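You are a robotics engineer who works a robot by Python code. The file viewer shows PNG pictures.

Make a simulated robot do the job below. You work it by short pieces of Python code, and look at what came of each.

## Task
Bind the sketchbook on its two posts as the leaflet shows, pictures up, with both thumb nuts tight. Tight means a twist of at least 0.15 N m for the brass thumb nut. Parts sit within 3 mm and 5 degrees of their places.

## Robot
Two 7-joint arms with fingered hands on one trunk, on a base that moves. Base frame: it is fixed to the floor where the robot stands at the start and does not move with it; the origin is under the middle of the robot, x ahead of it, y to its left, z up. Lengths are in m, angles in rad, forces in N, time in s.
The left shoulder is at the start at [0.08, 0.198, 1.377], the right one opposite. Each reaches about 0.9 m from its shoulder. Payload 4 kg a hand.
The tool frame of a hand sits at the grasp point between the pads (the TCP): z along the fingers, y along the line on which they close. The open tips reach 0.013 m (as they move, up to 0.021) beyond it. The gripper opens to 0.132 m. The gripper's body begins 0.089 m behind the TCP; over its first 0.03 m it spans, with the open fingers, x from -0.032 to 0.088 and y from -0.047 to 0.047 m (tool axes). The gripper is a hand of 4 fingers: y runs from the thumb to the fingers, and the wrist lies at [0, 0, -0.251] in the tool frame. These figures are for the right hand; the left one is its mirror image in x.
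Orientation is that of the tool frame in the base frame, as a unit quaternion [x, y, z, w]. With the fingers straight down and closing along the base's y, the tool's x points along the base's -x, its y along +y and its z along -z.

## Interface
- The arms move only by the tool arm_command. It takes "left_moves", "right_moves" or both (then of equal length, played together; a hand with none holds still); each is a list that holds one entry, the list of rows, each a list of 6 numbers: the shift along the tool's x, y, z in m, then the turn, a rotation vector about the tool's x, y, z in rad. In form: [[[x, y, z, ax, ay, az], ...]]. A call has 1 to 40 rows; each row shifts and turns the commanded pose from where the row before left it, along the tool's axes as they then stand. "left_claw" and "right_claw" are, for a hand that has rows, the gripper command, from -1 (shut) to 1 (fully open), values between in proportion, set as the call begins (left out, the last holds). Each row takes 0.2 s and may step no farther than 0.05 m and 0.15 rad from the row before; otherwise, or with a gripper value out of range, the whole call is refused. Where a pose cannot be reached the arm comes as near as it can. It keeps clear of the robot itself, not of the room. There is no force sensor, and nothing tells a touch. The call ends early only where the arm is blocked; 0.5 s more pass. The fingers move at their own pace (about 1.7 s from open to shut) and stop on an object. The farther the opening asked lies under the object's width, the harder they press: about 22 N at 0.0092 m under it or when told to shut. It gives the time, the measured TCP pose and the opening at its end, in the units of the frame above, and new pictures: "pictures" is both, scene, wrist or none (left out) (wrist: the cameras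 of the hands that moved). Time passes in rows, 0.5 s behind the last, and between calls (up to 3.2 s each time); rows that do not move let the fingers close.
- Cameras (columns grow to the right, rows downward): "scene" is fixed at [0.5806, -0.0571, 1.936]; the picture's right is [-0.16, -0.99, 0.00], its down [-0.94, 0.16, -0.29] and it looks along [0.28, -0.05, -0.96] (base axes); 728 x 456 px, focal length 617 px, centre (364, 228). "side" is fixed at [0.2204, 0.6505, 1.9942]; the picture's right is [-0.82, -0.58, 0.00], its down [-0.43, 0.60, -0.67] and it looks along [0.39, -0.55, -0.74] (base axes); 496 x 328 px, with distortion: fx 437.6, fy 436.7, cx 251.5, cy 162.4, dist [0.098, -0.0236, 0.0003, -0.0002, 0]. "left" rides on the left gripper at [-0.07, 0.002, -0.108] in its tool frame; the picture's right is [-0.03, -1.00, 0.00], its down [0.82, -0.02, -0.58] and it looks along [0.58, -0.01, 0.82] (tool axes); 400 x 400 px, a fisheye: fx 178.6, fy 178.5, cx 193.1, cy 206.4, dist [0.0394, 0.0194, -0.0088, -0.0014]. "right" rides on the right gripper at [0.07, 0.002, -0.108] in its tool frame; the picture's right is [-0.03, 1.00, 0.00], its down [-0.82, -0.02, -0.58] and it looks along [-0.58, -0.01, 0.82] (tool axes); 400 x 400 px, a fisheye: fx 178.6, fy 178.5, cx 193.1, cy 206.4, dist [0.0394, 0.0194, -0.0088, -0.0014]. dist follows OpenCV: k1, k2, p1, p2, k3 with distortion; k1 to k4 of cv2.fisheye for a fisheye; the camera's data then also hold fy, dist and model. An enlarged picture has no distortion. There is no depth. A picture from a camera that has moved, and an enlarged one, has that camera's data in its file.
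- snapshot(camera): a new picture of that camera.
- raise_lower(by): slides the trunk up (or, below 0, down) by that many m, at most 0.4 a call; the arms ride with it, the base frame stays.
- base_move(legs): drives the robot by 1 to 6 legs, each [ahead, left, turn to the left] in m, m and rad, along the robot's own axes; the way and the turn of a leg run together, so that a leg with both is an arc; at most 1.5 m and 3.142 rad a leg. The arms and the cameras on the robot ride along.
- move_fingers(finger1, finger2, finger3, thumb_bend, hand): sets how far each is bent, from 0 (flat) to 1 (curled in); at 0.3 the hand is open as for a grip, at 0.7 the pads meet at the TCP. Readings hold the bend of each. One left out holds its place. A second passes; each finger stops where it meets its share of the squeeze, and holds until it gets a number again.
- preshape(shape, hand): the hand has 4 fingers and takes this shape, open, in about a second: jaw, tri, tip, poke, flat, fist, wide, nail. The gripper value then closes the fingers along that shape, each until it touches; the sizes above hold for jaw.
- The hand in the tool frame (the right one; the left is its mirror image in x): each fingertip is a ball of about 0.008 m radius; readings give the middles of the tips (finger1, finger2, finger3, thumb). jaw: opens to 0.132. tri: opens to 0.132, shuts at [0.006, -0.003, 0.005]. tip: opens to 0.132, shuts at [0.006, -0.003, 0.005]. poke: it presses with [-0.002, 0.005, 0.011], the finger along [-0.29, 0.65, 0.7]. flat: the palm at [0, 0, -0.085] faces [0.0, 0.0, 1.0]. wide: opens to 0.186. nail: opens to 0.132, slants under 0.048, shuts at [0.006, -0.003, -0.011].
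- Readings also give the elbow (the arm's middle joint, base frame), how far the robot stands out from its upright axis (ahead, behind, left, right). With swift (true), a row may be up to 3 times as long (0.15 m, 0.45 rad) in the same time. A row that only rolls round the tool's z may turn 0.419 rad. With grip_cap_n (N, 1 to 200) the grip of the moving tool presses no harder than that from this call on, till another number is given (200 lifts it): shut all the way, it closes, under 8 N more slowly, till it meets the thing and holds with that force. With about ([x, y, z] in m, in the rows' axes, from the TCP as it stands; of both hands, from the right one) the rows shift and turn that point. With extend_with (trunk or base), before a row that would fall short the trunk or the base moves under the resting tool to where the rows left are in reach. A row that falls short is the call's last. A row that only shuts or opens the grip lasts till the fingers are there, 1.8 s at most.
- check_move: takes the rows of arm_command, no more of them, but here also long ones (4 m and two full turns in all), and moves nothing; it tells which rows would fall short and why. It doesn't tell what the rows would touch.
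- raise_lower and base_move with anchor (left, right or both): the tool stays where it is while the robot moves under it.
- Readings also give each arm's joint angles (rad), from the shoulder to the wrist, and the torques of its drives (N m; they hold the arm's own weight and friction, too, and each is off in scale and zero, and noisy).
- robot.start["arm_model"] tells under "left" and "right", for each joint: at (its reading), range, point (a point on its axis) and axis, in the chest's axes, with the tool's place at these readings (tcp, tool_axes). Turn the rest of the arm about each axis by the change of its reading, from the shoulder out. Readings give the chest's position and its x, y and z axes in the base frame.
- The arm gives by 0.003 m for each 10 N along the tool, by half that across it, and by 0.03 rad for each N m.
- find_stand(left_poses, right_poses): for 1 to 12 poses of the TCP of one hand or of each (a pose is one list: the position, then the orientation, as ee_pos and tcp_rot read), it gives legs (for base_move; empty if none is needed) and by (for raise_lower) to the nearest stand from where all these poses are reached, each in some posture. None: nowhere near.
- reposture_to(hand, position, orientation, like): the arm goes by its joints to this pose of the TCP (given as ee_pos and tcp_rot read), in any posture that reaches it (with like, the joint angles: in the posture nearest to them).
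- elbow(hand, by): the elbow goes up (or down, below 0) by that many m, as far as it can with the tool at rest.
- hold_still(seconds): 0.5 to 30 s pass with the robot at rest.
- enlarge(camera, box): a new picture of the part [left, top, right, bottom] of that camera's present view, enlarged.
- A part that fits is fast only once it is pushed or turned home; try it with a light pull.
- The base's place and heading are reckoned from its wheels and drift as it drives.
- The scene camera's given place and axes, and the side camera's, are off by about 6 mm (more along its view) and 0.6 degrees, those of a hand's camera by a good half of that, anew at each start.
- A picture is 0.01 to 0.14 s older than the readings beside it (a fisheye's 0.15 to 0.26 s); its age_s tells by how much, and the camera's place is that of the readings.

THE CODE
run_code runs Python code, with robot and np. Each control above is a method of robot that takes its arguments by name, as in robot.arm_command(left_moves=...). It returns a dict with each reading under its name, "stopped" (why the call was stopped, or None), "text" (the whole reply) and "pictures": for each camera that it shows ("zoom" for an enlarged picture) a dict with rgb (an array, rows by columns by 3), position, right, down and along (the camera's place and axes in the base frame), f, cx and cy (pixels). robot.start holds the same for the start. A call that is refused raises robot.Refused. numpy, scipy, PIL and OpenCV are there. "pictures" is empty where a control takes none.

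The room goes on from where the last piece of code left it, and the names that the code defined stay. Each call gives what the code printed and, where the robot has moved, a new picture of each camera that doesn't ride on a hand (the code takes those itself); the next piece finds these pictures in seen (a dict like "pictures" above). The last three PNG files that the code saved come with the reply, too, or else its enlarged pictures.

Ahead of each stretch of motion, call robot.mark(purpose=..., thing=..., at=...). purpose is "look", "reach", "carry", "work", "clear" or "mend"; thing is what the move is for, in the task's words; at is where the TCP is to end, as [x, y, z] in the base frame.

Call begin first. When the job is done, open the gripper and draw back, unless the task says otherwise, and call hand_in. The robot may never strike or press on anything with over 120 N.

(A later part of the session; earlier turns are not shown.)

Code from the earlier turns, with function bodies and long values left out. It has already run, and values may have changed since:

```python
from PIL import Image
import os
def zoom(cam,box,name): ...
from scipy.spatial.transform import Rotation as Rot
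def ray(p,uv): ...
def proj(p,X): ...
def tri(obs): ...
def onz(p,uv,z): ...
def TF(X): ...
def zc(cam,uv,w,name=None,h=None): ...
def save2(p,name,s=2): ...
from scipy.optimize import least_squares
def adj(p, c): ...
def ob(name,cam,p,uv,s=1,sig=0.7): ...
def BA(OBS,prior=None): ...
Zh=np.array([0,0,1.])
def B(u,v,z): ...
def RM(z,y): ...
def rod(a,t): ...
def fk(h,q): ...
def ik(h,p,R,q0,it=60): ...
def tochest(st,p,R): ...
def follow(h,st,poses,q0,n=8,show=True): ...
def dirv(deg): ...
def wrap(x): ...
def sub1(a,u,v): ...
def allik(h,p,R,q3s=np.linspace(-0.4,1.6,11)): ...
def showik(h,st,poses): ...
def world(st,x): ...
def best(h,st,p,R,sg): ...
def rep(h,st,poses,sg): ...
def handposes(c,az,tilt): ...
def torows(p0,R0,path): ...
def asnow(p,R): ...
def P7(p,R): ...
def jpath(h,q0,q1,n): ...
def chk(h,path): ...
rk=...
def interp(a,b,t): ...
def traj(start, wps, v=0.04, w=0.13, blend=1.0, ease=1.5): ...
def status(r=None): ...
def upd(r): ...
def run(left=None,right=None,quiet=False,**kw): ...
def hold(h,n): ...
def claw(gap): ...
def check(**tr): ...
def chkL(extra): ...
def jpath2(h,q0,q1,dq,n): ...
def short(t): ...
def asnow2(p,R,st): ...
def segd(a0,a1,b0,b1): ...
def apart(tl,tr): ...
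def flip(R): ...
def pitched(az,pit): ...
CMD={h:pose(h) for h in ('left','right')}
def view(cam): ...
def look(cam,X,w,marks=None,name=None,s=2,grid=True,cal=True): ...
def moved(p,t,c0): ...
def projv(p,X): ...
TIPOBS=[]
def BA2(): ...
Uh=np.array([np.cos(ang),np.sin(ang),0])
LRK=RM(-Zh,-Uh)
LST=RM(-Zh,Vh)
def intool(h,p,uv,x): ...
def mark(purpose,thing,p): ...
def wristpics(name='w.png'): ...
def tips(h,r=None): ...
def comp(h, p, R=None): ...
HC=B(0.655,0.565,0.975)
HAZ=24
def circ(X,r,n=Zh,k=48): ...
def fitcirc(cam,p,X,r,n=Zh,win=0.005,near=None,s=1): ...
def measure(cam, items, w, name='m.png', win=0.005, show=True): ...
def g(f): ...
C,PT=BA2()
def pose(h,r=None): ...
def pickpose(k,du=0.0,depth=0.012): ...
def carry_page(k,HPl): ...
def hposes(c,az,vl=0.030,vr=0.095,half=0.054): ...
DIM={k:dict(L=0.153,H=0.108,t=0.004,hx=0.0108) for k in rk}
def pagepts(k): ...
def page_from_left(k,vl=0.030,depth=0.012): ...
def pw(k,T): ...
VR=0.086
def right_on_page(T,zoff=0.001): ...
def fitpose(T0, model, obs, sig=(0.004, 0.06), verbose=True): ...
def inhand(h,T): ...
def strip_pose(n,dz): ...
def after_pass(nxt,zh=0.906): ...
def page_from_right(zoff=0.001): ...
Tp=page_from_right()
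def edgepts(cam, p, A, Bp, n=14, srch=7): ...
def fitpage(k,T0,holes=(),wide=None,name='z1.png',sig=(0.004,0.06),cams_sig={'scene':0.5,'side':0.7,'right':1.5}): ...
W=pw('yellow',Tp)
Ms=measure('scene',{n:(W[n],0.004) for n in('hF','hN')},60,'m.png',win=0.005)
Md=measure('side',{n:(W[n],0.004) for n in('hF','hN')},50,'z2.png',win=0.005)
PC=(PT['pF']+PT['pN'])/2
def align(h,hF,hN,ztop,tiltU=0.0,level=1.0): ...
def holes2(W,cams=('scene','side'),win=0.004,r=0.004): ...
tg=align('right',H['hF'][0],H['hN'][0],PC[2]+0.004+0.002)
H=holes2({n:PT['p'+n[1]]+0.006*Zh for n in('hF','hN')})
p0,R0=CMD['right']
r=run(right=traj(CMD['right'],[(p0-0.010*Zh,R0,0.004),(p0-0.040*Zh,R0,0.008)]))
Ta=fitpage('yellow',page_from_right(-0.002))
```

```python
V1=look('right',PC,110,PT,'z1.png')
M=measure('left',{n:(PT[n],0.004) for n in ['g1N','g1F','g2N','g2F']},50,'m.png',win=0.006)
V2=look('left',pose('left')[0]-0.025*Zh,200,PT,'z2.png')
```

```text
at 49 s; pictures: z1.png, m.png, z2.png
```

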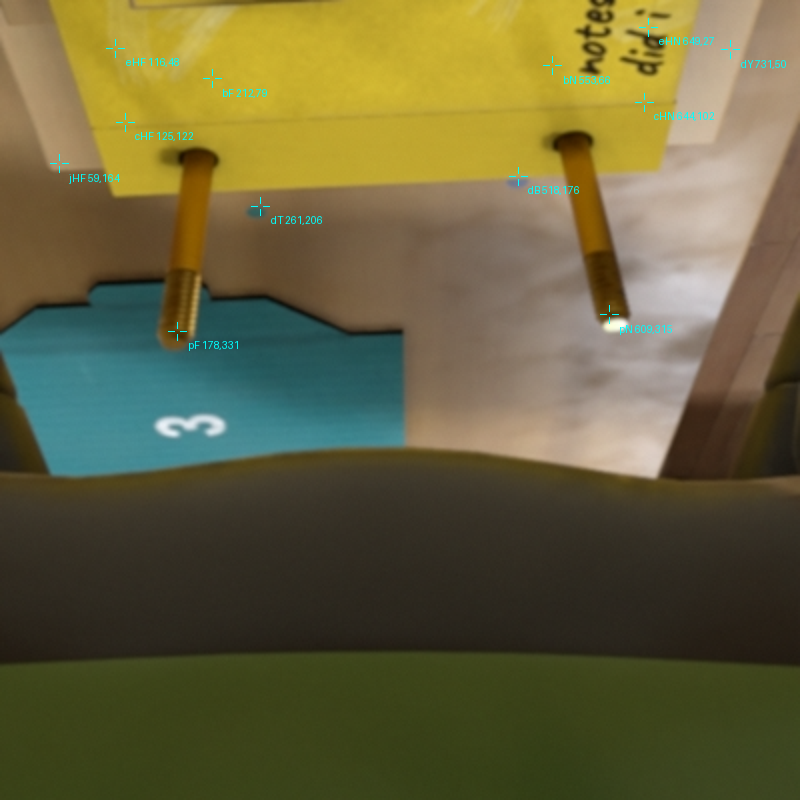

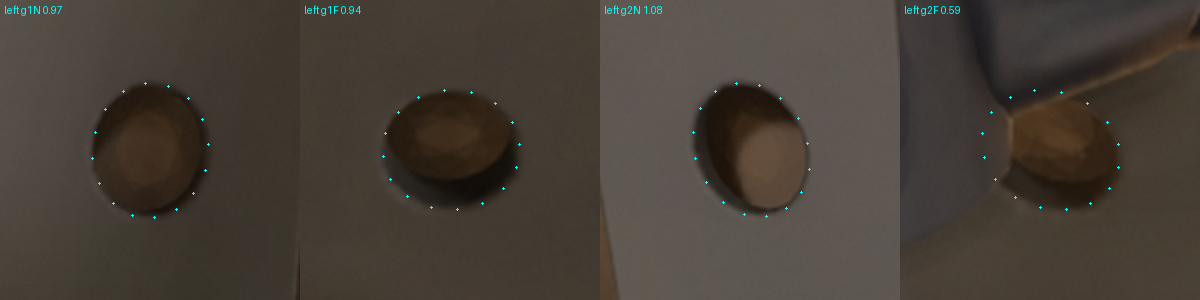

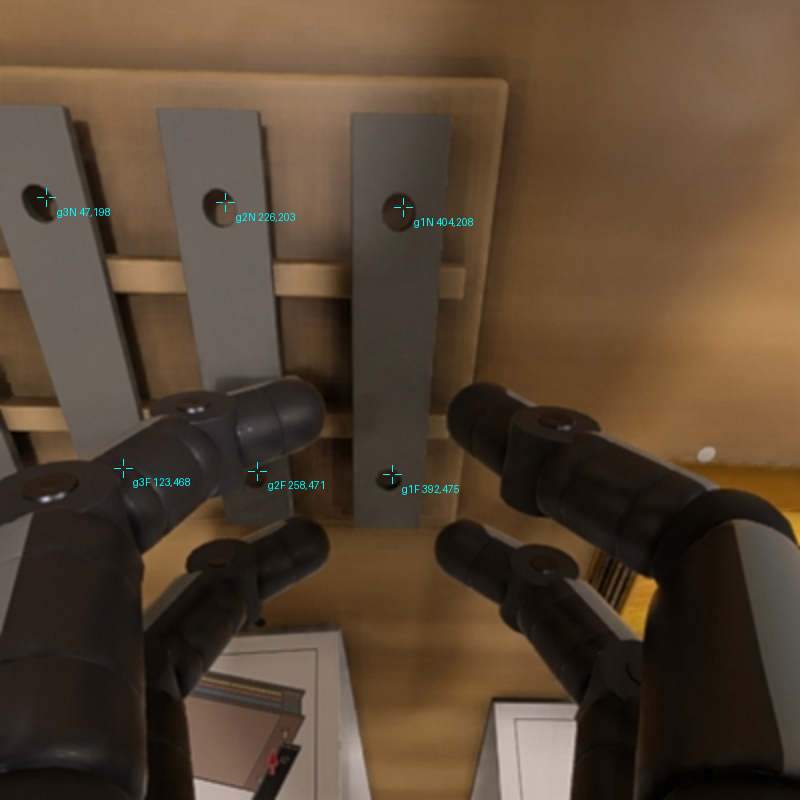

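```python
for n in ['g1N','g1F','g2N']: ob(n,'left',M[n][0],M[n][1],1,0.7)
ob('g3N','left',V2,(39,203),2,0.8)
for n,uv in dict(pF=(174,344),pN=(615,325),dT=(256,212),dB=(515,182)).items(): ob(n,'right',V1,uv,2,0.8)
p_,R_=pose('left');hy=0.0272/2+0.008
for (sx,sy),uw in zip([(-1,1),(1,1),(1,-1),(-1,-1)],[(291,411),(299,547),(465,548),(483,417)]): TIPOBS.append(('left',V2,p_+R_@np.array([sx*0.018,sy*hy,0.005]),np.array(uw)/2,1.5))
C,PT=BA2();print(C)
for c,p,Y,uv,s in TIPOBS: print(c,(proj(adj(p,C[c]),Y)-uv).round(1),end=' ')
def shiftfit(cam,M,P3,sigz=0.002):
    qs={n:adj(M[n][0],C[cam]) for n in M}
    s=least_squares(lambda x:np.r_[np.concatenate([(proj(qs[n],P3[n]+x)-M[n][1])/0.7 for n in M]),x[2]/sigz],np.zeros(3),x_scale=0.001)
    print('shift mm',(TF(s.x)*1000).round(2),'res',s.fun.round(1));return s.x
sh=shiftfit('left',{n:M[n] for n in ['g1N','g1F','g2N']},PT)
PC=(PT['pF']+PT['pN'])/2
for n in ['pF','pN','cHN','g1N','g1F','redH']: print(n,TF(PT[n]))
```

```text
cost 66.7 508 T [-0.0038 -0.0022  0.0001 -0.0002 -0.0001 -0.0021] maxres 4.2
view noise [[ 0.3 -0.4  0.1  1.   0.1  0.1]
 [-0.   2.1 -0.6 -0.4  0.2 -2.1]
 [-0.1 -0.5  0.2  0.4 -0.4  0.7]
 [-0.3  0.   0.3  0.2  0.7  0. ]]
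{'scene': array([ 0.0008,  0.0028,  0.0068,  0.0051, -0.0062,  0.0093]), 'side': array([-0.0005,  0.0013, -0.0048, -0.0099,  0.0077,  0.0021]), 'left': array([-0.0014,  0.0018,  0.0017, -0.0016, -0.0079, -0.0013]), 'right': array([-0.0008, -0.0028,  0.0001, -0.0032, -0.0003, -0.    ])}
left [-1.7  2.4] side [ 1.3 -1.6] left [-3.2 -2.6] side [1.1 0.4] left [-1.7 -1.8] side [0.6 1.8] left [-3.4  3.4] side [ 0.9 -0.6] left [1.8 0.1] left [ 2.5 -2.4] left [ 2.8 -1.1] left [ 3.8 -0.6] shift mm [ 0.35 -0.14  0.45] res [ 0.4  0.4 -0.7  0.2  0.3 -0.6  0.2]
pF [0.5606 0.4338 0.8914]
pN [0.4884 0.4336 0.8915]
cHN [0.467  0.4197 0.8401]
g1N [0.6986 0.4049 0.8402]
g1F [0.7706 0.4051 0.8402]
redH [0.6295 0.6636 0.936 ]
at 49 s; pictures: none, as the robot has not moved
```

```python
RWAIT=(B(0.375,0.575,0.95),pitched(8,0))
def right_away():
    p0,R0=CMD['right']
    return hold('right',3)+traj(CMD['right'],[(np.array([p0[0],p0[1],0.905]),R0,0.025),(B(0.49,0.555,0.93),pitched(16,52)),(B(0.43,0.58,0.945),pitched(18,22)),RWAIT],v=0.04,w=0.135)
def strip_down(n,sh,dv=-0.0027,nudge=-0.003):
    c=(PT[n+'N']+PT[n+'F'])/2+sh;g1=comp('left',c+B(0.020,dv,0.005),LST)
    return traj(CMD['left'],[(g1[0]+0.012*Zh,g1[1],0.012),(g1[0],g1[1],0.005),(g1[0]+B(0,nudge,-0.0028),g1[1],0.003)],ease=1)
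tR=right_away();tL=strip_down('g1',sh);print(len(tL),len(tR),check(left=tL,right=tR))
mark('clear','yellow page',tR[-1][0])
r=run(left=hold('left',len(tR)-len(tL))+tL,right=tR,right_claw=1.0)
V2=look('left',pose('left')[0]+B(-0.015,0,0),170,None,'z2.png')
V3=look('scene',PC+B(0,0.06,-0.04),150,None,'z3.png',s=1)
```

```text
7 19 every row is in reach
left 
left at [0.756  0.4009 0.8434] off mm [ 0.4 -1.9  0.5] rot [-0.0004 -0.0066  0.0001] gap 0.0272 q [ 0.29  0.13  1.02  0.33  0.56 -1.8  -0.68] elb [0.47 0.3  1.16]
right at [0.3756 0.574  0.9513] off mm [ 0.6 -1.   1.3] rot [ 0.0027  0.0034 -0.005 ] gap 0.1319 q [-0.94 -0.97  0.4   1.74  0.72  0.69  2.15] elb [-0.13  0.62  1.1 ]
t 54.7 chest [0.317, -0.1896, 1.3575] stopped None
at 55 s; pictures: scene, side, z2.png, z3.png
```

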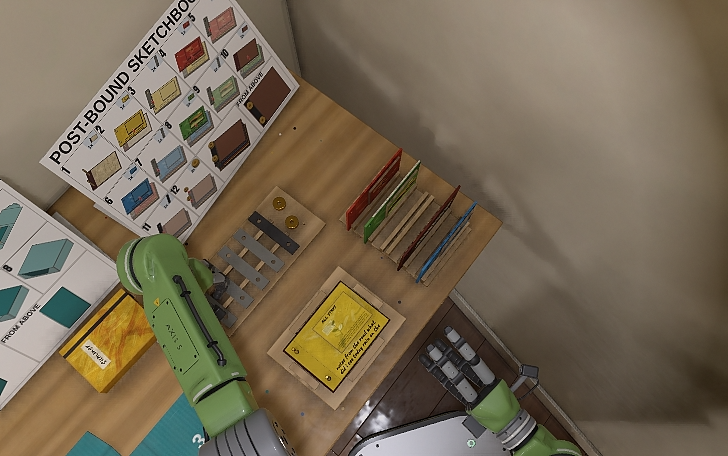

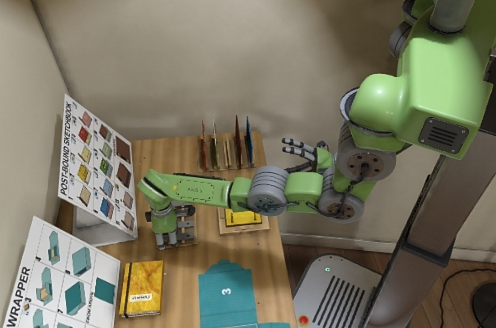

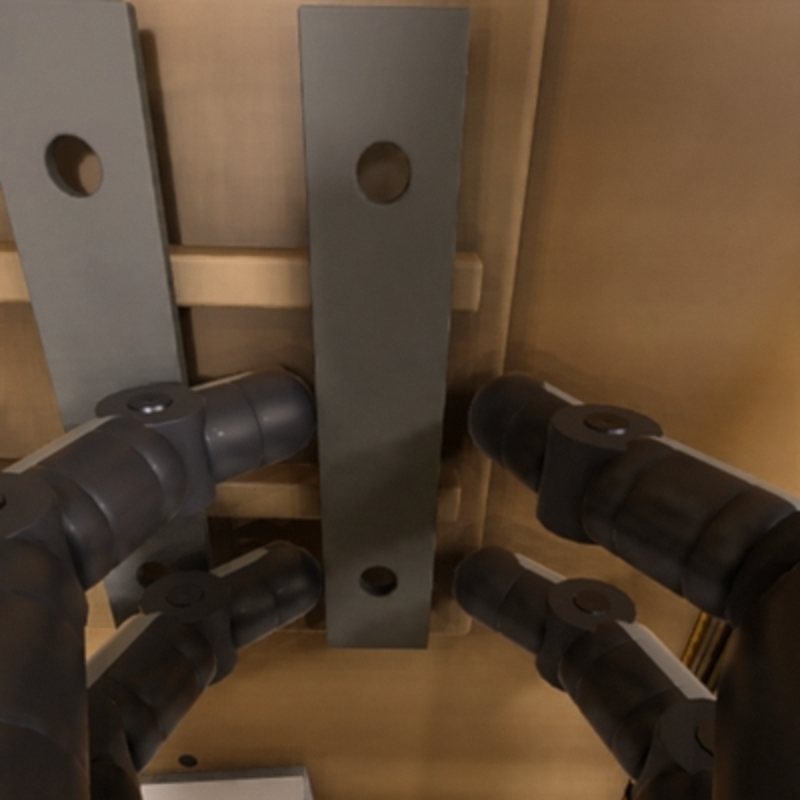

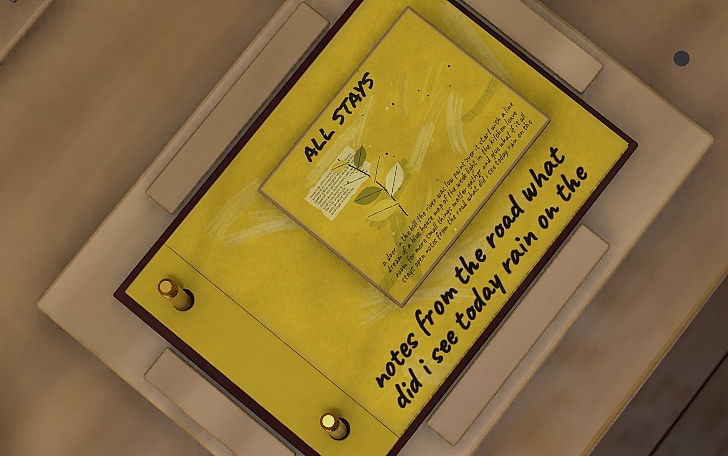

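```python
mark('carry','grey spacer',pose('left')[0]+0.012*Zh)
r=run(left=hold('left',1),left_claw=-1.0,grip_cap_n=6,quiet=True);print(TF(pose('left')[0]),r['left_finger_gap'],r['left_fingertips'])
Va=look('left',pose('left')[0]+B(-0.015,0,0),170,None)
r=run(left=traj(CMD['left'],[(CMD['left'][0]+0.012*Zh,CMD['left'][1])],v=0.006));print(r['left_finger_gap'],r['left_fingertips'])
Vb=look('left',pose('left')[0]+B(-0.015,0,0),170,None)
Image.fromarray(np.hstack([np.array(Va['im']),np.array(Vb['im'])])).save('z2.png')
```

```text
[0.7558 0.401  0.8434] 0.02 [[-0.0185, 0.0173, 0.0045], [0.0173, 0.0166, 0.0054], [0.0179, -0.0166, 0.0047], [-0.0186, -0.017, 0.0048]]
left at [0.7556 0.4015 0.856 ] off mm [ 0.  -1.4  1.1] rot [-0.0011 -0.0048  0.0001] gap 0.0203 q [ 0.29  0.12  1.06  0.33  0.58 -1.83 -0.66] elb [0.47 0.3  1.16]
right at [0.3754 0.574  0.9511] off mm [ 0.4 -1.   1.1] rot [-0.0005  0.0021 -0.0051] gap 0.1319 q [-0.94 -0.97  0.4   1.74  0.72  0.69  2.15] elb [-0.13  0.62  1.1 ]
t 56.8 chest [0.3169, -0.1898, 1.3575] stopped None
0.0203 [[-0.0185, 0.0173, 0.0045], [0.0173, 0.0166, 0.0054], [0.0179, -0.0166, 0.0047], [-0.0186, -0.017, 0.0048]]
at 57 s; pictures: scene, side, z2.png
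```

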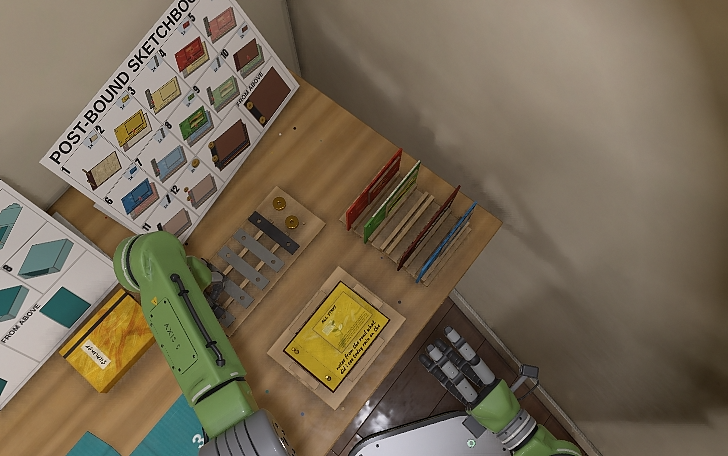

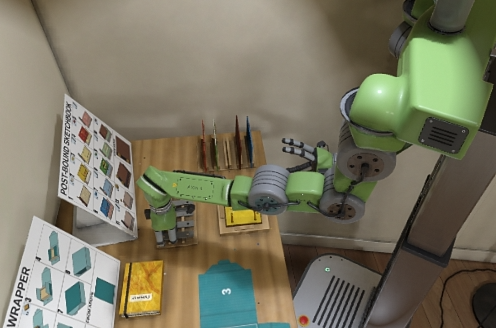

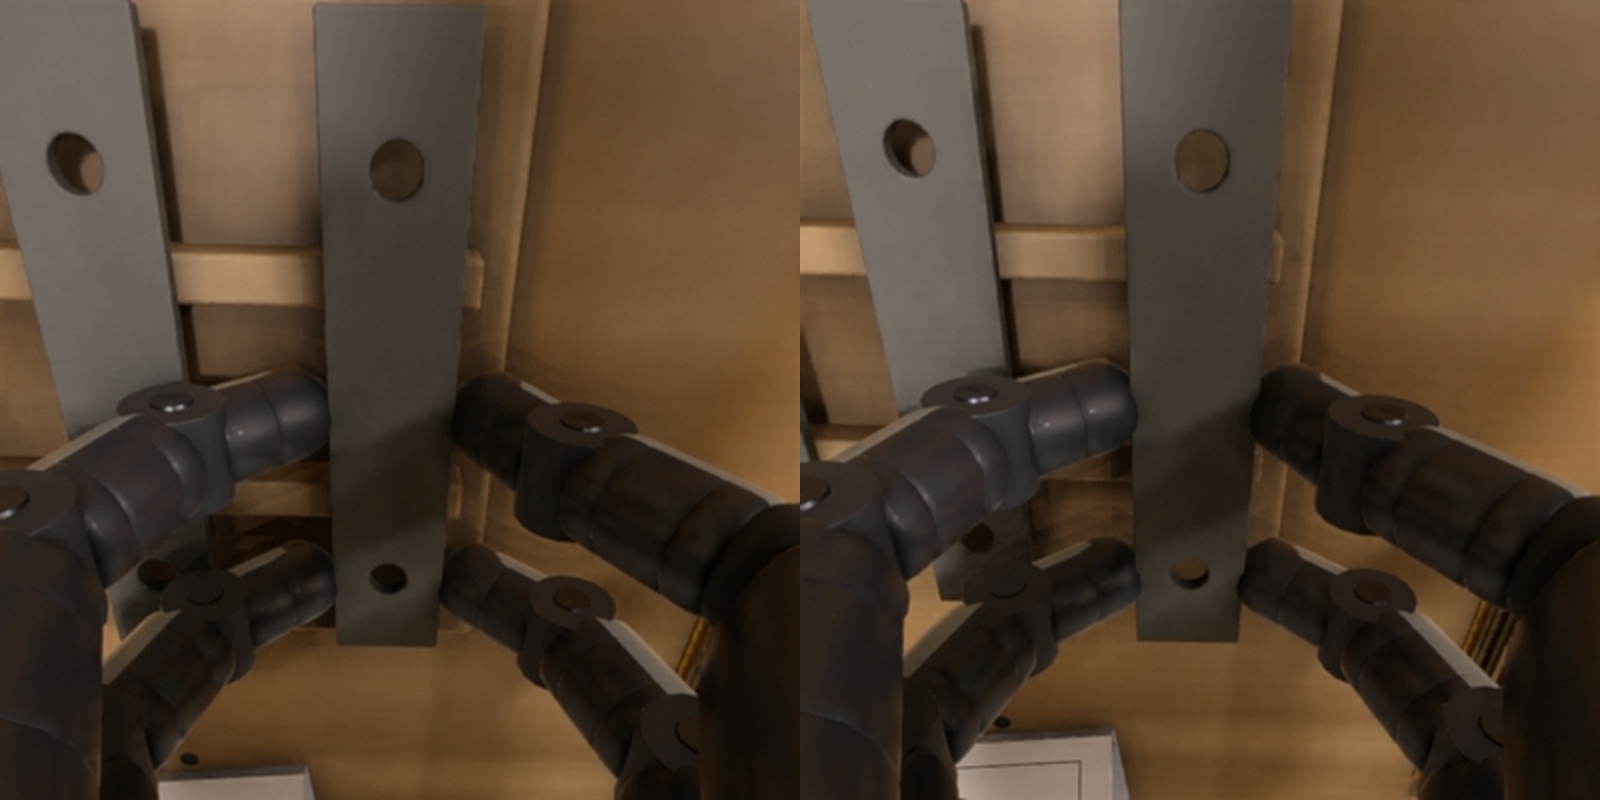

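```python
def strip_to_posts(zh=0.906):
    p0,R0=CMD['left'];end=comp('left',PC+B(0.020,0,zh-PC[2]),LST);u,v,z=TF(p0)
    return traj(CMD['left'],[(B(u-0.015,v,0.885),R0,0.02),(B(0.66,(v+2*0.436)/3,0.915),R0),end],v=0.035,ease=2)
tL=strip_to_posts();print(len(tL),check(left=tL))
mark('carry','grey spacer',tL[-1][0])
r=run(left=tL)
def strip_holes(zt=0.002):
    p,R=pose('left');return {'hN':p+R@np.array([-0.056,0,zt]),'hF':p+R@np.array([0.016,0,zt])}
W=strip_holes();mk=dict(PT);mk.update(W)
V1=look('left',PC+B(-0.01,0,0),200,mk,'z1.png')
V3=look('side',PC,70,mk,'z3.png')
```

```text
10 every row is in reach
left 
left at [0.5443 0.4331 0.9058] off mm [-0.2 -2.   0.9] rot [-0.0014  0.0015  0.0015] gap 0.02 q [-0.03 -0.86  1.58  0.98  0.72 -2.11 -0.19] elb [0.3  0.25 1.15]
right at [0.3741 0.574  0.9508] off mm [-0.9 -1.   0.8] rot [ 0.0027  0.0009 -0.005 ] gap 0.1319 q [-0.94 -0.99  0.46  1.69  0.7   0.7   2.17] elb [-0.13  0.62  1.11]
t 59.9 chest [0.3166, -0.1905, 1.3618] stopped None
at 60 s; pictures: scene, side, z1.png, z3.png
```

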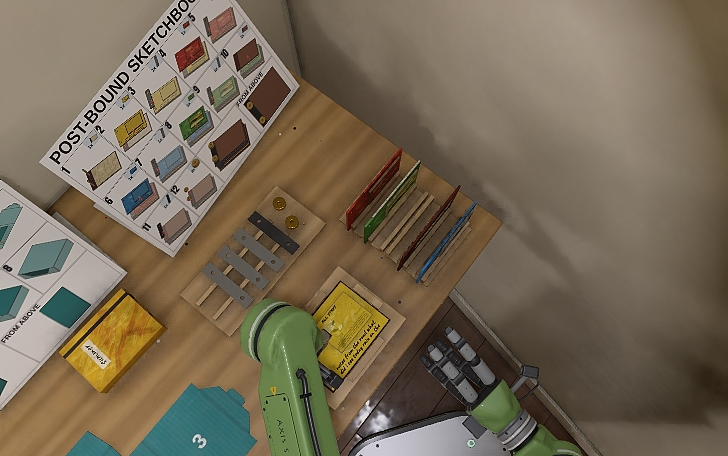

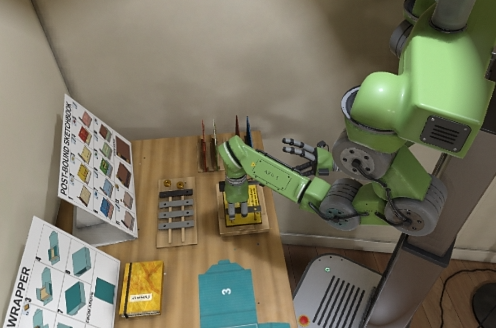

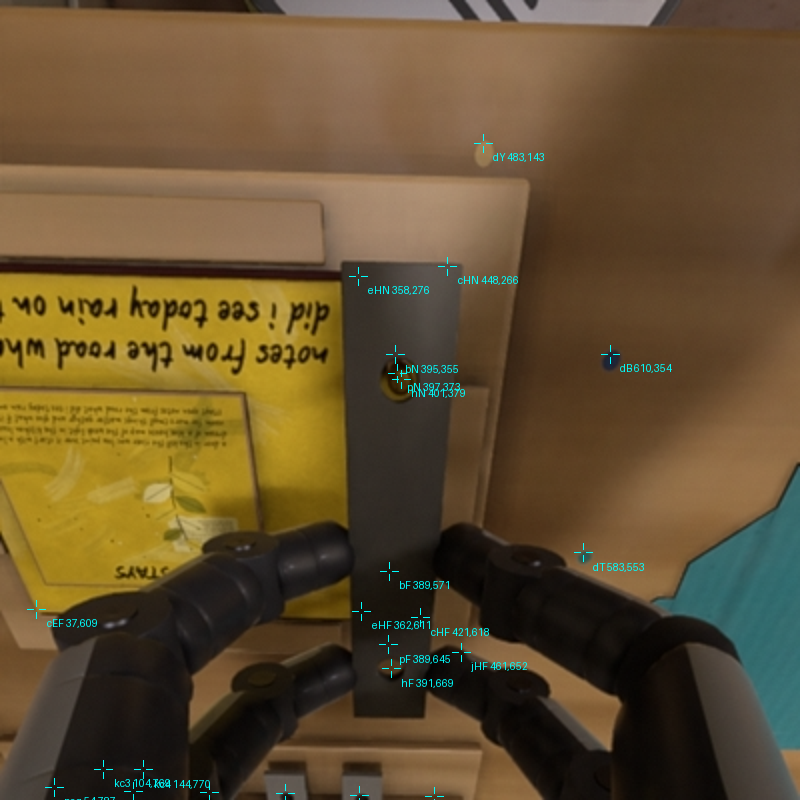

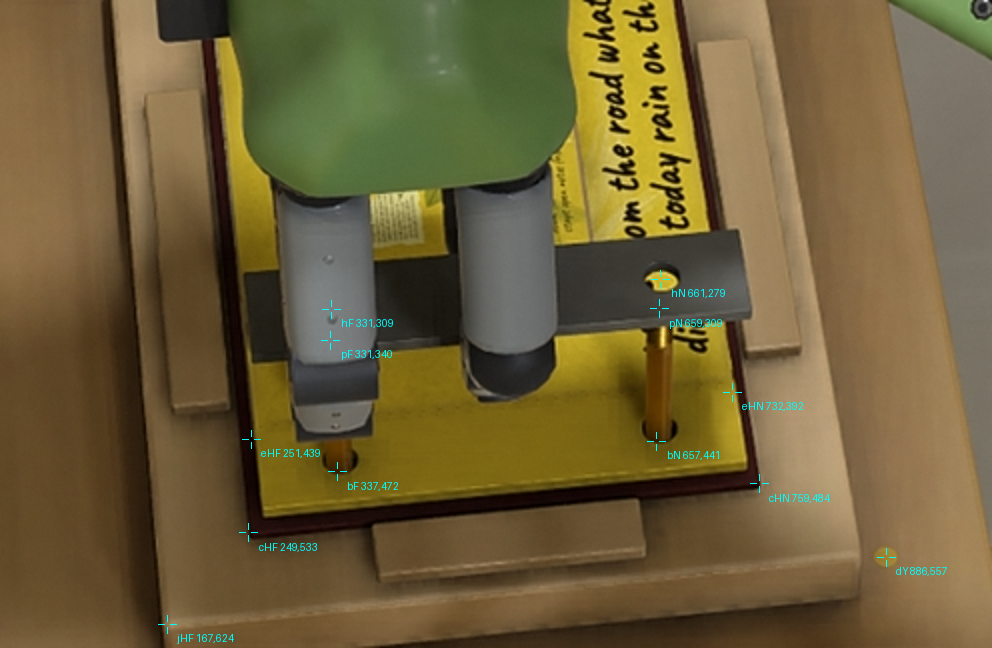

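```python
def localcal(cam,M,P3=None):
    P3=P3 or PT
    def res(x): return np.r_[np.concatenate([(proj(adj(M[n][0],C[cam]+x),P3[n])-M[n][1])/0.8 for n in M]),x/([.002]*3+[.002]*3)]
    s=least_squares(res,np.zeros(6),x_scale=0.001,loss='soft_l1');print('local cal',(s.x*1000).round(1),'res',s.fun[:-6].round(1));return C[cam]+s.x
def stack_imgs(fs,name):
    ims=[Image.open(f) for f in fs];w=max(i.width for i in ims);out=Image.new('RGB',(w,sum(i.height for i in ims)));y=0
    for i in ims: out.paste(i,(0,y));y+=i.height
    out.save(name)
    for f in fs: os.remove(f)
def measure_strip(zt=0.002,use_side=True):
    Md=measure('left',{n:(PT[n],0.003) for n in('dY','dB','dT')},40,'a1.png',win=0.005);cl=localcal('left',Md)
    W=strip_holes(zt)
    Mh=measure('left',{n:(W[n],0.004) for n in W},40,'a2.png',win=0.003)
    Ms=measure('side',{'hN':(W['hN'],0.004)},40,'a3.png',win=0.004);stack_imgs(['a1.png','a2.png','a3.png'],'m.png')
    qs={n:adj(Mh[n][0],cl) for n in Mh}
    hN,e=tri([(qs['hN'],Mh['hN'][1]),(adj(Ms['hN'][0],C['side']),Ms['hN'][1])])
    o,d=ray(qs['hF'],Mh['hF'][1]);sp=np.linalg.norm(PT['pF']-PT['pN']);b_=d@(hN-o);s_=b_+np.sqrt(max(0,b_*b_-(np.sum((hN-o)**2)-sp*sp)));hF=o+s_*d
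    print('hN off',(TF(hN-PT['pN'])*1000).round(2),e,'hF off',(TF(hF-PT['pF'])*1000).round(2),'| by pose',(TF(W['hN']-PT['pN'])*1000).round(1))
    return hF,hN
hF,hN=measure_strip()
V2=look('right',PC+0.005*Zh,50,{'hF':hF,'hN':hN,'pN':PT['pN'],'pF':PT['pF']},'z2.png')
```

```text
local cal [-0.6 -1.7 -0.5  0.2 -0.6  0.9] res [ 0.1  0.5  0.6 -1.7 -0.9  0.4]
hN off [-1.05  0.34 11.12] [0.0005, 0.0005] hF off [-1.05  0.04 11.3 ] | by pose [-0.1 -0.6 12. ]
at 60 s; pictures: m.png, z2.png
```

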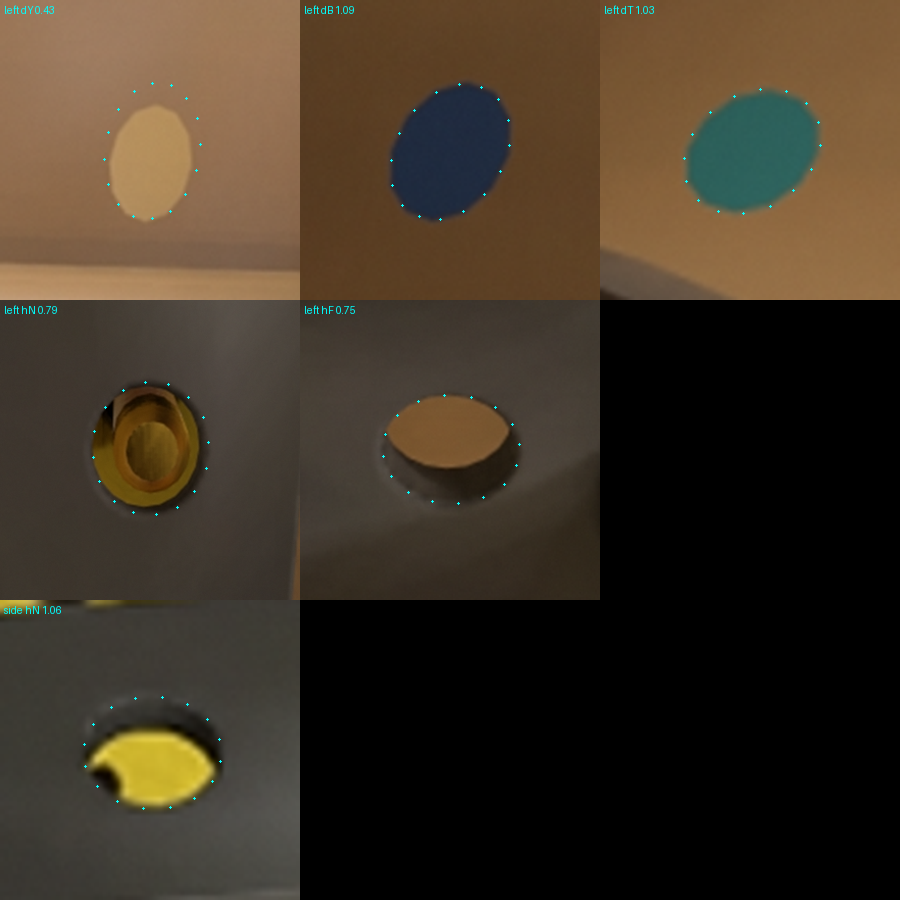

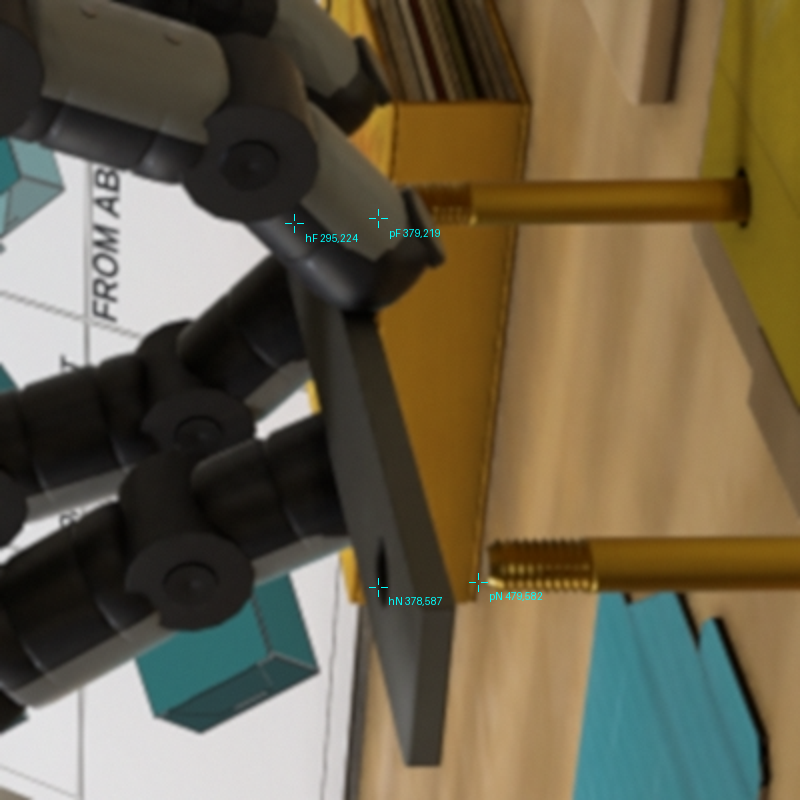

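```python
def measure_strip(zt=0.002):
    Md=measure('left',{'dY':(PT['dY'],0.0025),'dB':(PT['dB'],0.003),'dT':(PT['dT'],0.003)},40,'a1.png',win=0.005);cl=localcal('left',Md)
    W=strip_holes(zt)
    Mh=measure('left',{n:(W[n],0.004) for n in W},40,'a2.png',win=0.003)
    Ms=measure('side',{'hN':(W['hN'],0.004)},40,'a3.png',win=0.004);stack_imgs(['a1.png','a2.png','a3.png'],'m.png')
    qs={n:adj(Mh[n][0],cl) for n in Mh}
    hN,e=tri([(qs['hN'],Mh['hN'][1])]*4+[(adj(Ms['hN'][0],C['side']),Ms['hN'][1])])
    o,d=ray(qs['hF'],Mh['hF'][1]);sp=np.linalg.norm(PT['pF']-PT['pN']);b_=d@(hN-o);s_=b_+np.sqrt(max(0,b_*b_-(np.sum((hN-o)**2)-sp*sp)));hF=o+s_*d
    print('hN off',(TF(hN-PT['pN'])*1000).round(2),e[-1],'hF off',(TF(hF-PT['pF'])*1000).round(2),'| by pose',(TF(W['hN']-PT['pN'])*1000).round(1))
    return hF,hN
hF,hN=measure_strip();os.remove('m.png')
STACK=PT['cHN'][2]+0.004
def lower_strip(hF,hN,stack,t=0.0035,gapz=0.009):
    tg=align('left',hF,hN,PC[2]+t+0.002,level=0.5);down=(PC[2]+0.002)-(stack+gapz)
    return traj(CMD['left'],[(tg[0],tg[1],0.005),(tg[0]-min(0.007,down)*Zh,tg[1],0.0035),(tg[0]-down*Zh,tg[1],0.009)],ease=1)
tL=lower_strip(hF,hN,STACK)
mark('carry','grey spacer',tL[-1][0])
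r=run(left=tL)
V2=look('right',PC-0.025*Zh,60,None,'z2.png')
V1=look('left',pose('left')[0]+B(-0.02,0,0),150,None,'z1.png')
```

```text
local cal [-0.6 -1.5 -1.2  0.7 -2.3  2.1] res [ 0.7 -0.3 -0.3  0.2 -0.2  0. ]
hN off [-1.55  0.38 10.83] 0.001 hF off [-1.56  0.32 12.17] | by pose [-0.1 -0.6 12. ]
left at [0.545  0.432  0.8594] off mm [-1.1 -2.7  1. ] rot [ 0.0035 -0.0028  0.0006] gap 0.0202 q [-0.02 -0.76  1.42  0.98  0.67 -2.02 -0.25] elb [0.3  0.25 1.13]
right at [0.374  0.5741 0.9508] off mm [-1.  -0.9  0.8] rot [ 0.0027  0.0009 -0.005 ] gap 0.1319 q [-0.94 -1.01  0.49  1.68  0.7   0.7   2.17] elb [-0.13  0.62  1.1 ]
t 61.8 chest [0.316, -0.1891, 1.3587] stopped None
at 62 s; pictures: scene, side, z2.png, z1.png
```

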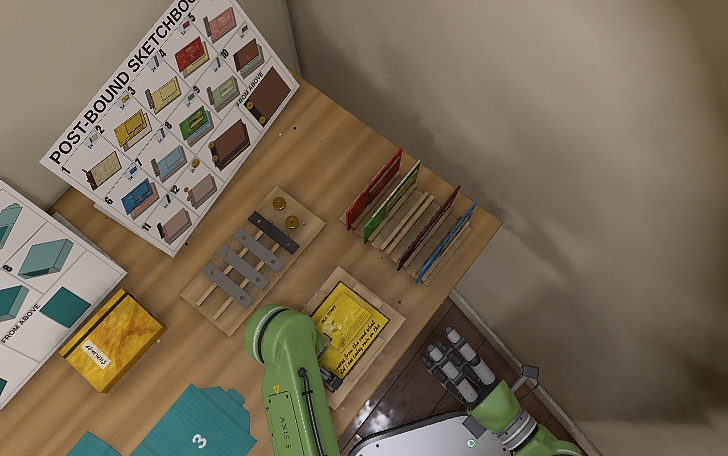

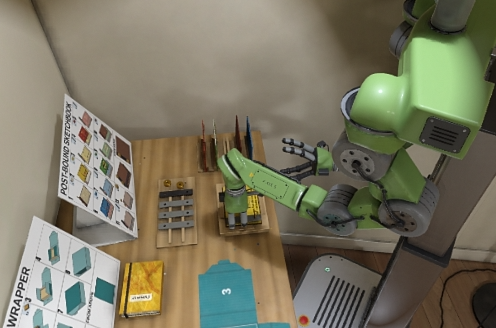

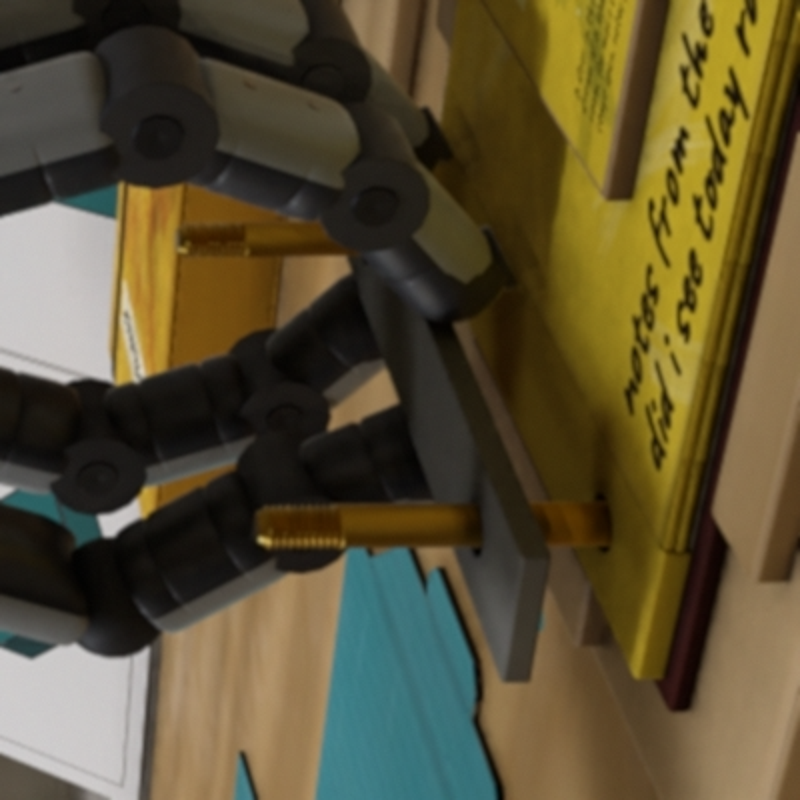

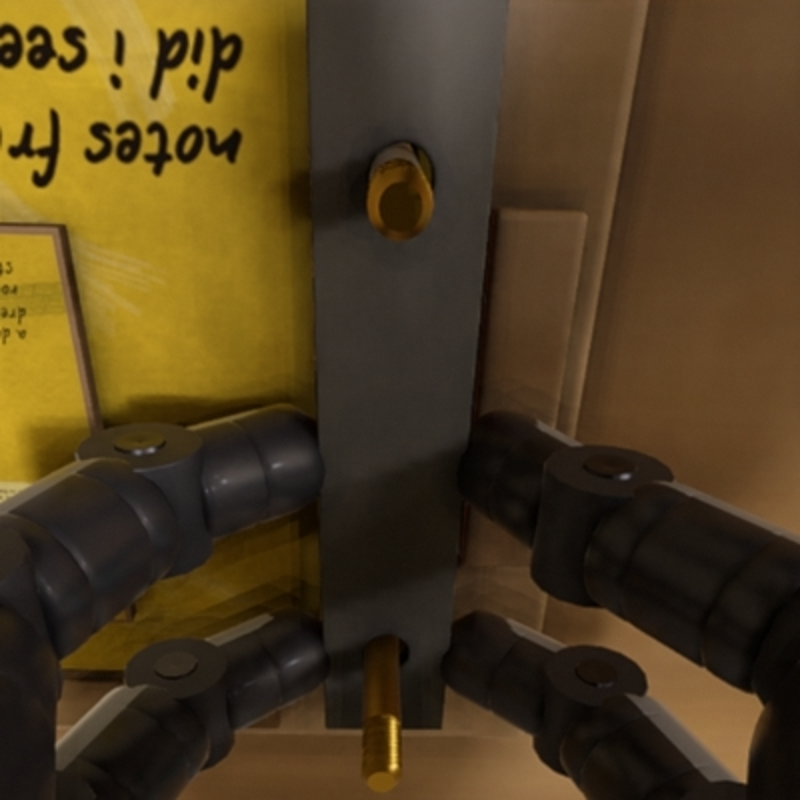

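```python
PG={k:PT[k+'H'].copy() for k in rk};PG['cover']+=B(-0.003,0,0)
def to_page(k,du):
    pk=pickpose(k,du);p0,R0=CMD['left'];end=comp('left',pk+0.022*Zh,LRK);u,v,z=TF(p0);ue=TF(pk)[0]
    m_=interp((p0,R0),end,0.6)[1]
    return hold('left',2)+traj(CMD['left'],[(B(u,v,0.912),R0,0.02),(B(u+0.75*(ue-u),0.575,0.975),m_),(end[0]+B(0,-0.012,0.022),end[1]),(end[0],end[1],0.015)],v=0.04,w=0.14)
def page_hover_look(k):
    p=look('left',pose('left')[0]+B(0,-0.005,-0.015),120,{k:PG[k]},'z1.png');return p
tL=to_page('red',0.002);print(len(tL),check(left=tL))
mark('reach','red page',tL[-1][0])
r=run(left=tL,left_claw=claw(0.027))
V1=page_hover_look('red')
V2=look('right',PC-0.025*Zh,60,None,'z2.png')
```

```text
20 every row is in reach
left 
left at [0.6329 0.6952 0.9503] off mm [ 0.4 -1.2  0.4] rot [ 0.0017 -0.002  -0.0044] gap 0.027 q [-0.3   0.58  0.64  0.51  0.74 -2.13 -1.48] elb [0.45 0.45 1.19]
right at [0.3742 0.5741 0.9506] off mm [-0.8 -0.9  0.6] rot [ 0.0027  0.0009 -0.005 ] gap 0.1319 q [-0.94 -1.03  0.52  1.66  0.69  0.71  2.17] elb [-0.13  0.62  1.11]
t 67.4 chest [0.3182, -0.1904, 1.3584] stopped None
at 67 s; pictures: scene, side, z1.png, z2.png
```

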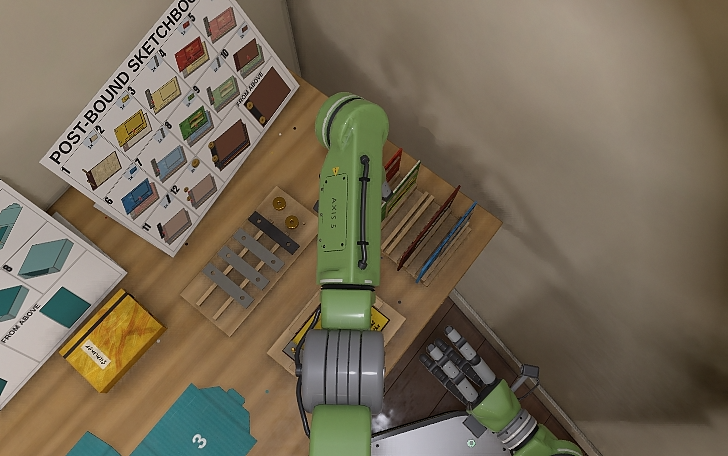

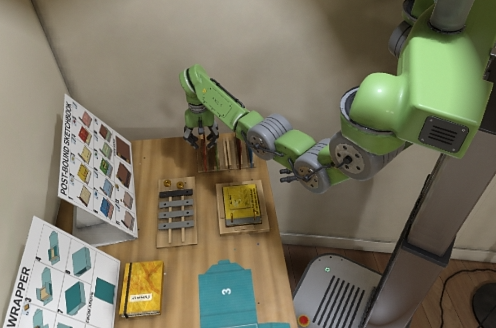

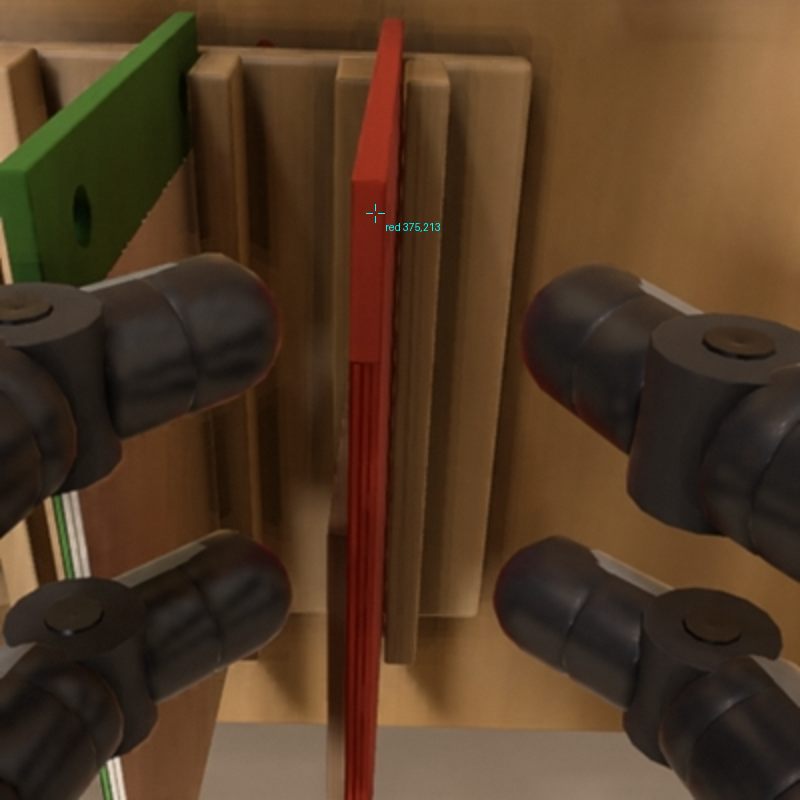

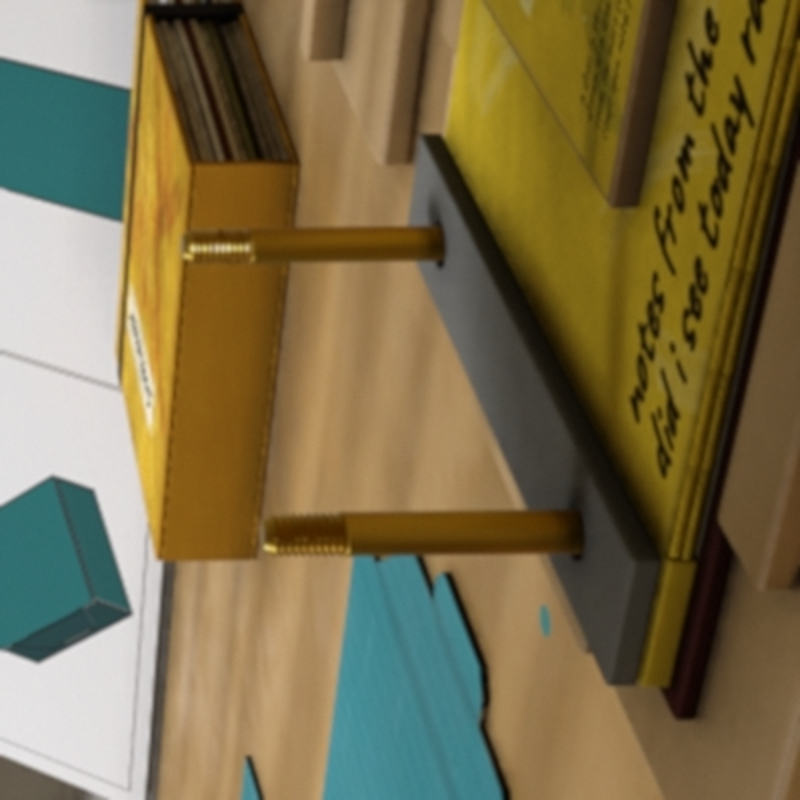

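```python
def locate_top(k,V,uvc,uvl):
    q=adj(V,C['left']);z=PG[k][2];c=onz(q,np.array(uvc)/2,z);l=onz(q,np.array(uvl)/2,z)
    print('corner',TF(c),'moved mm',(TF(c-PG[k])*1000).round(1),'strip width',TF(l-c));return c
def grab_page(k,c,du,depth=0.012,gap=0.014):
    pk=c+B(du,0.030,0.005-depth);tg=comp('left',pk,LRK)
    mark('reach',k+' page' if k!='cover' else 'front cover',pk)
    run(left=traj(CMD['left'],[(tg[0]+0.014*Zh,tg[1]),tg],v=0.006,ease=1),left_claw=claw(gap),quiet=True)
    Va=look('left',pose('left')[0],120,None)
    r=run(left=hold('left',1),left_claw=-1.0,grip_cap_n=12,quiet=True);print(TF(pose('left')[0]),r['left_fingertips'])
    Vb=look('left',pose('left')[0],120,None)
    mark('carry',k+' page' if k!='cover' else 'front cover',pk+0.008*Zh)
    r=run(left=traj(CMD['left'],[(CMD['left'][0]+0.008*Zh,CMD['left'][1])],v=0.005,ease=1));print(r['left_fingertips'])
    Vc=look('left',pose('left')[0],120,None)
    Image.fromarray(np.hstack([Va['rgb'],Vb['rgb'],Vc['rgb']])).save('z1.png')
c=locate_top('red',V1,(369,180),(364,362))
grab_page('red',c,0.002)
```

```text
corner [0.6287 0.66   0.936 ] moved mm [-0.8 -3.7  0. ] strip width [-0.0002  0.0218  0.    ]
[0.6299 0.6904 0.9298] [[-0.0173, 0.0079, 0.0046], [0.0177, 0.0075, 0.005], [0.0183, -0.0073, 0.0051], [-0.0173, -0.0074, 0.0041]]
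left at [0.6302 0.6888 0.9377] off mm [-0.1 -2.4  1.1] rot [ 0.0009 -0.0038 -0.0014] gap 0.001 q [-0.3   0.55  0.63  0.53  0.72 -2.11 -1.5 ] elb [0.44 0.44 1.18]
right at [0.3742 0.574  0.9506] off mm [-0.8 -1.   0.6] rot [ 0.0027  0.0009 -0.005 ] gap 0.1319 q [-0.94 -1.03  0.52  1.66  0.69  0.71  2.17] elb [-0.13  0.62  1.11]
t 70.7 chest [0.3182, -0.1904, 1.3584] stopped None
[[-0.0173, 0.0079, 0.0046], [0.0177, 0.0075, 0.005], [0.0183, -0.0073, 0.0051], [-0.0173, -0.0074, 0.0041]]
at 71 s; pictures: scene, side, z1.png
```

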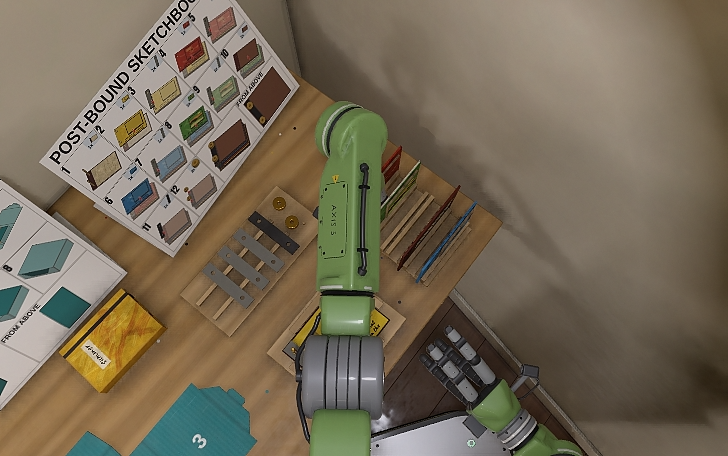

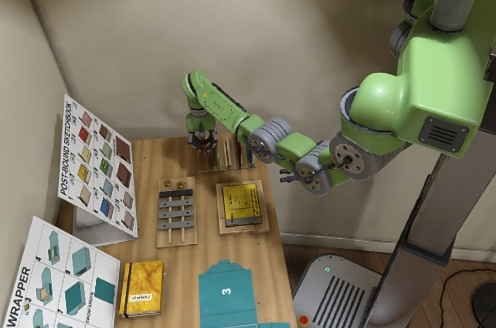

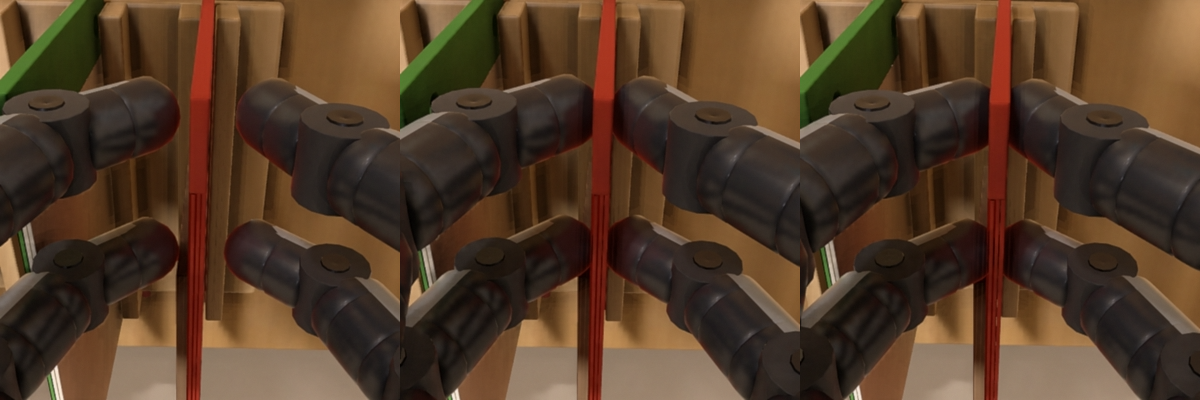

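```python
def to_pass(k,tL=None):
    hp=hposes(HC,HAZ,half=DIM[k]['H']/2)
    tL=tL or carry_page(k,hp[0])
    pg,Rg=hp[1];pre=comp('right',pg+B(0.002,0.003,0)-0.033*Rg[:,2],Rg);mid=interp(CMD['right'],pre,0.5)
    tR=traj(CMD['right'],[(mid[0]+0.02*Zh,mid[1]),pre],v=0.04)
    tR=hold('right',len(tL)-4)+tR
    print(len(tL),len(tR),check(left=tL,right=tR),apart(tL,tR).round(2)[-10:])
    mark('carry',k+' page' if k!='cover' else 'front cover',tL[-1][0])
    return run(left=tL,right=tR)
def see_hanging(k,vl=0.028):
    Tp=page_from_left(k,vl=vl);Tp=(Tp[0],Tp[1]@rod(np.array([0,1.,0]),0.02))
    wide=look('right',Tp[0]+Tp[1]@np.array([0.065,0,0]),190,s=1)
    T=fitpage(k,Tp,wide=wide);T=fitpage(k,T,wide=wide)
    p_,R_=inhand('right',T);print('grip point in tool',p_+R_@np.array([VR,0,0]))
    return T,look('scene',right_on_page(T)[0],130,pw(k,T),'z2.png',s=1)
r=to_pass('red')
Tc,V2=see_hanging('red')
```

```text
16 20 every row is in reach
left  [0.29 0.29 0.29 0.26 0.23 0.19 0.16 0.12 0.1  0.09]
left at [0.6732 0.5229 1.0208] off mm [-0.8 -2.  -0.1] rot [0.0012 0.0034 0.0002] gap 0.0011 q [-0.01  0.05  1.3   0.63  1.06 -2.59 -1.87] elb [0.44 0.34 1.19]
right at [0.617  0.5692 0.9747] off mm [ 1.4 -1.2  0.3] rot [ 0.0018  0.0018 -0.0109] gap 0.1319 q [-0.9  -0.3   0.64  1.1   1.2   0.82  1.55] elb [0.1  0.55 1.05]
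t 75.7 chest [0.3185, -0.1891, 1.3578] stopped None
page fit: shift mm [0.2 1.5 1.1] turn deg [ 0.09 -1.7  -0.19] inliers 73 77 hole res []
page fit: shift mm [-0. -0. -0.] turn deg [-0.02  0.03  0.01] inliers 73 77 hole res []
grip point in tool [ 0.0052 -0.0004  0.0324]
at 76 s; pictures: scene, side, z1.png, z2.png
```

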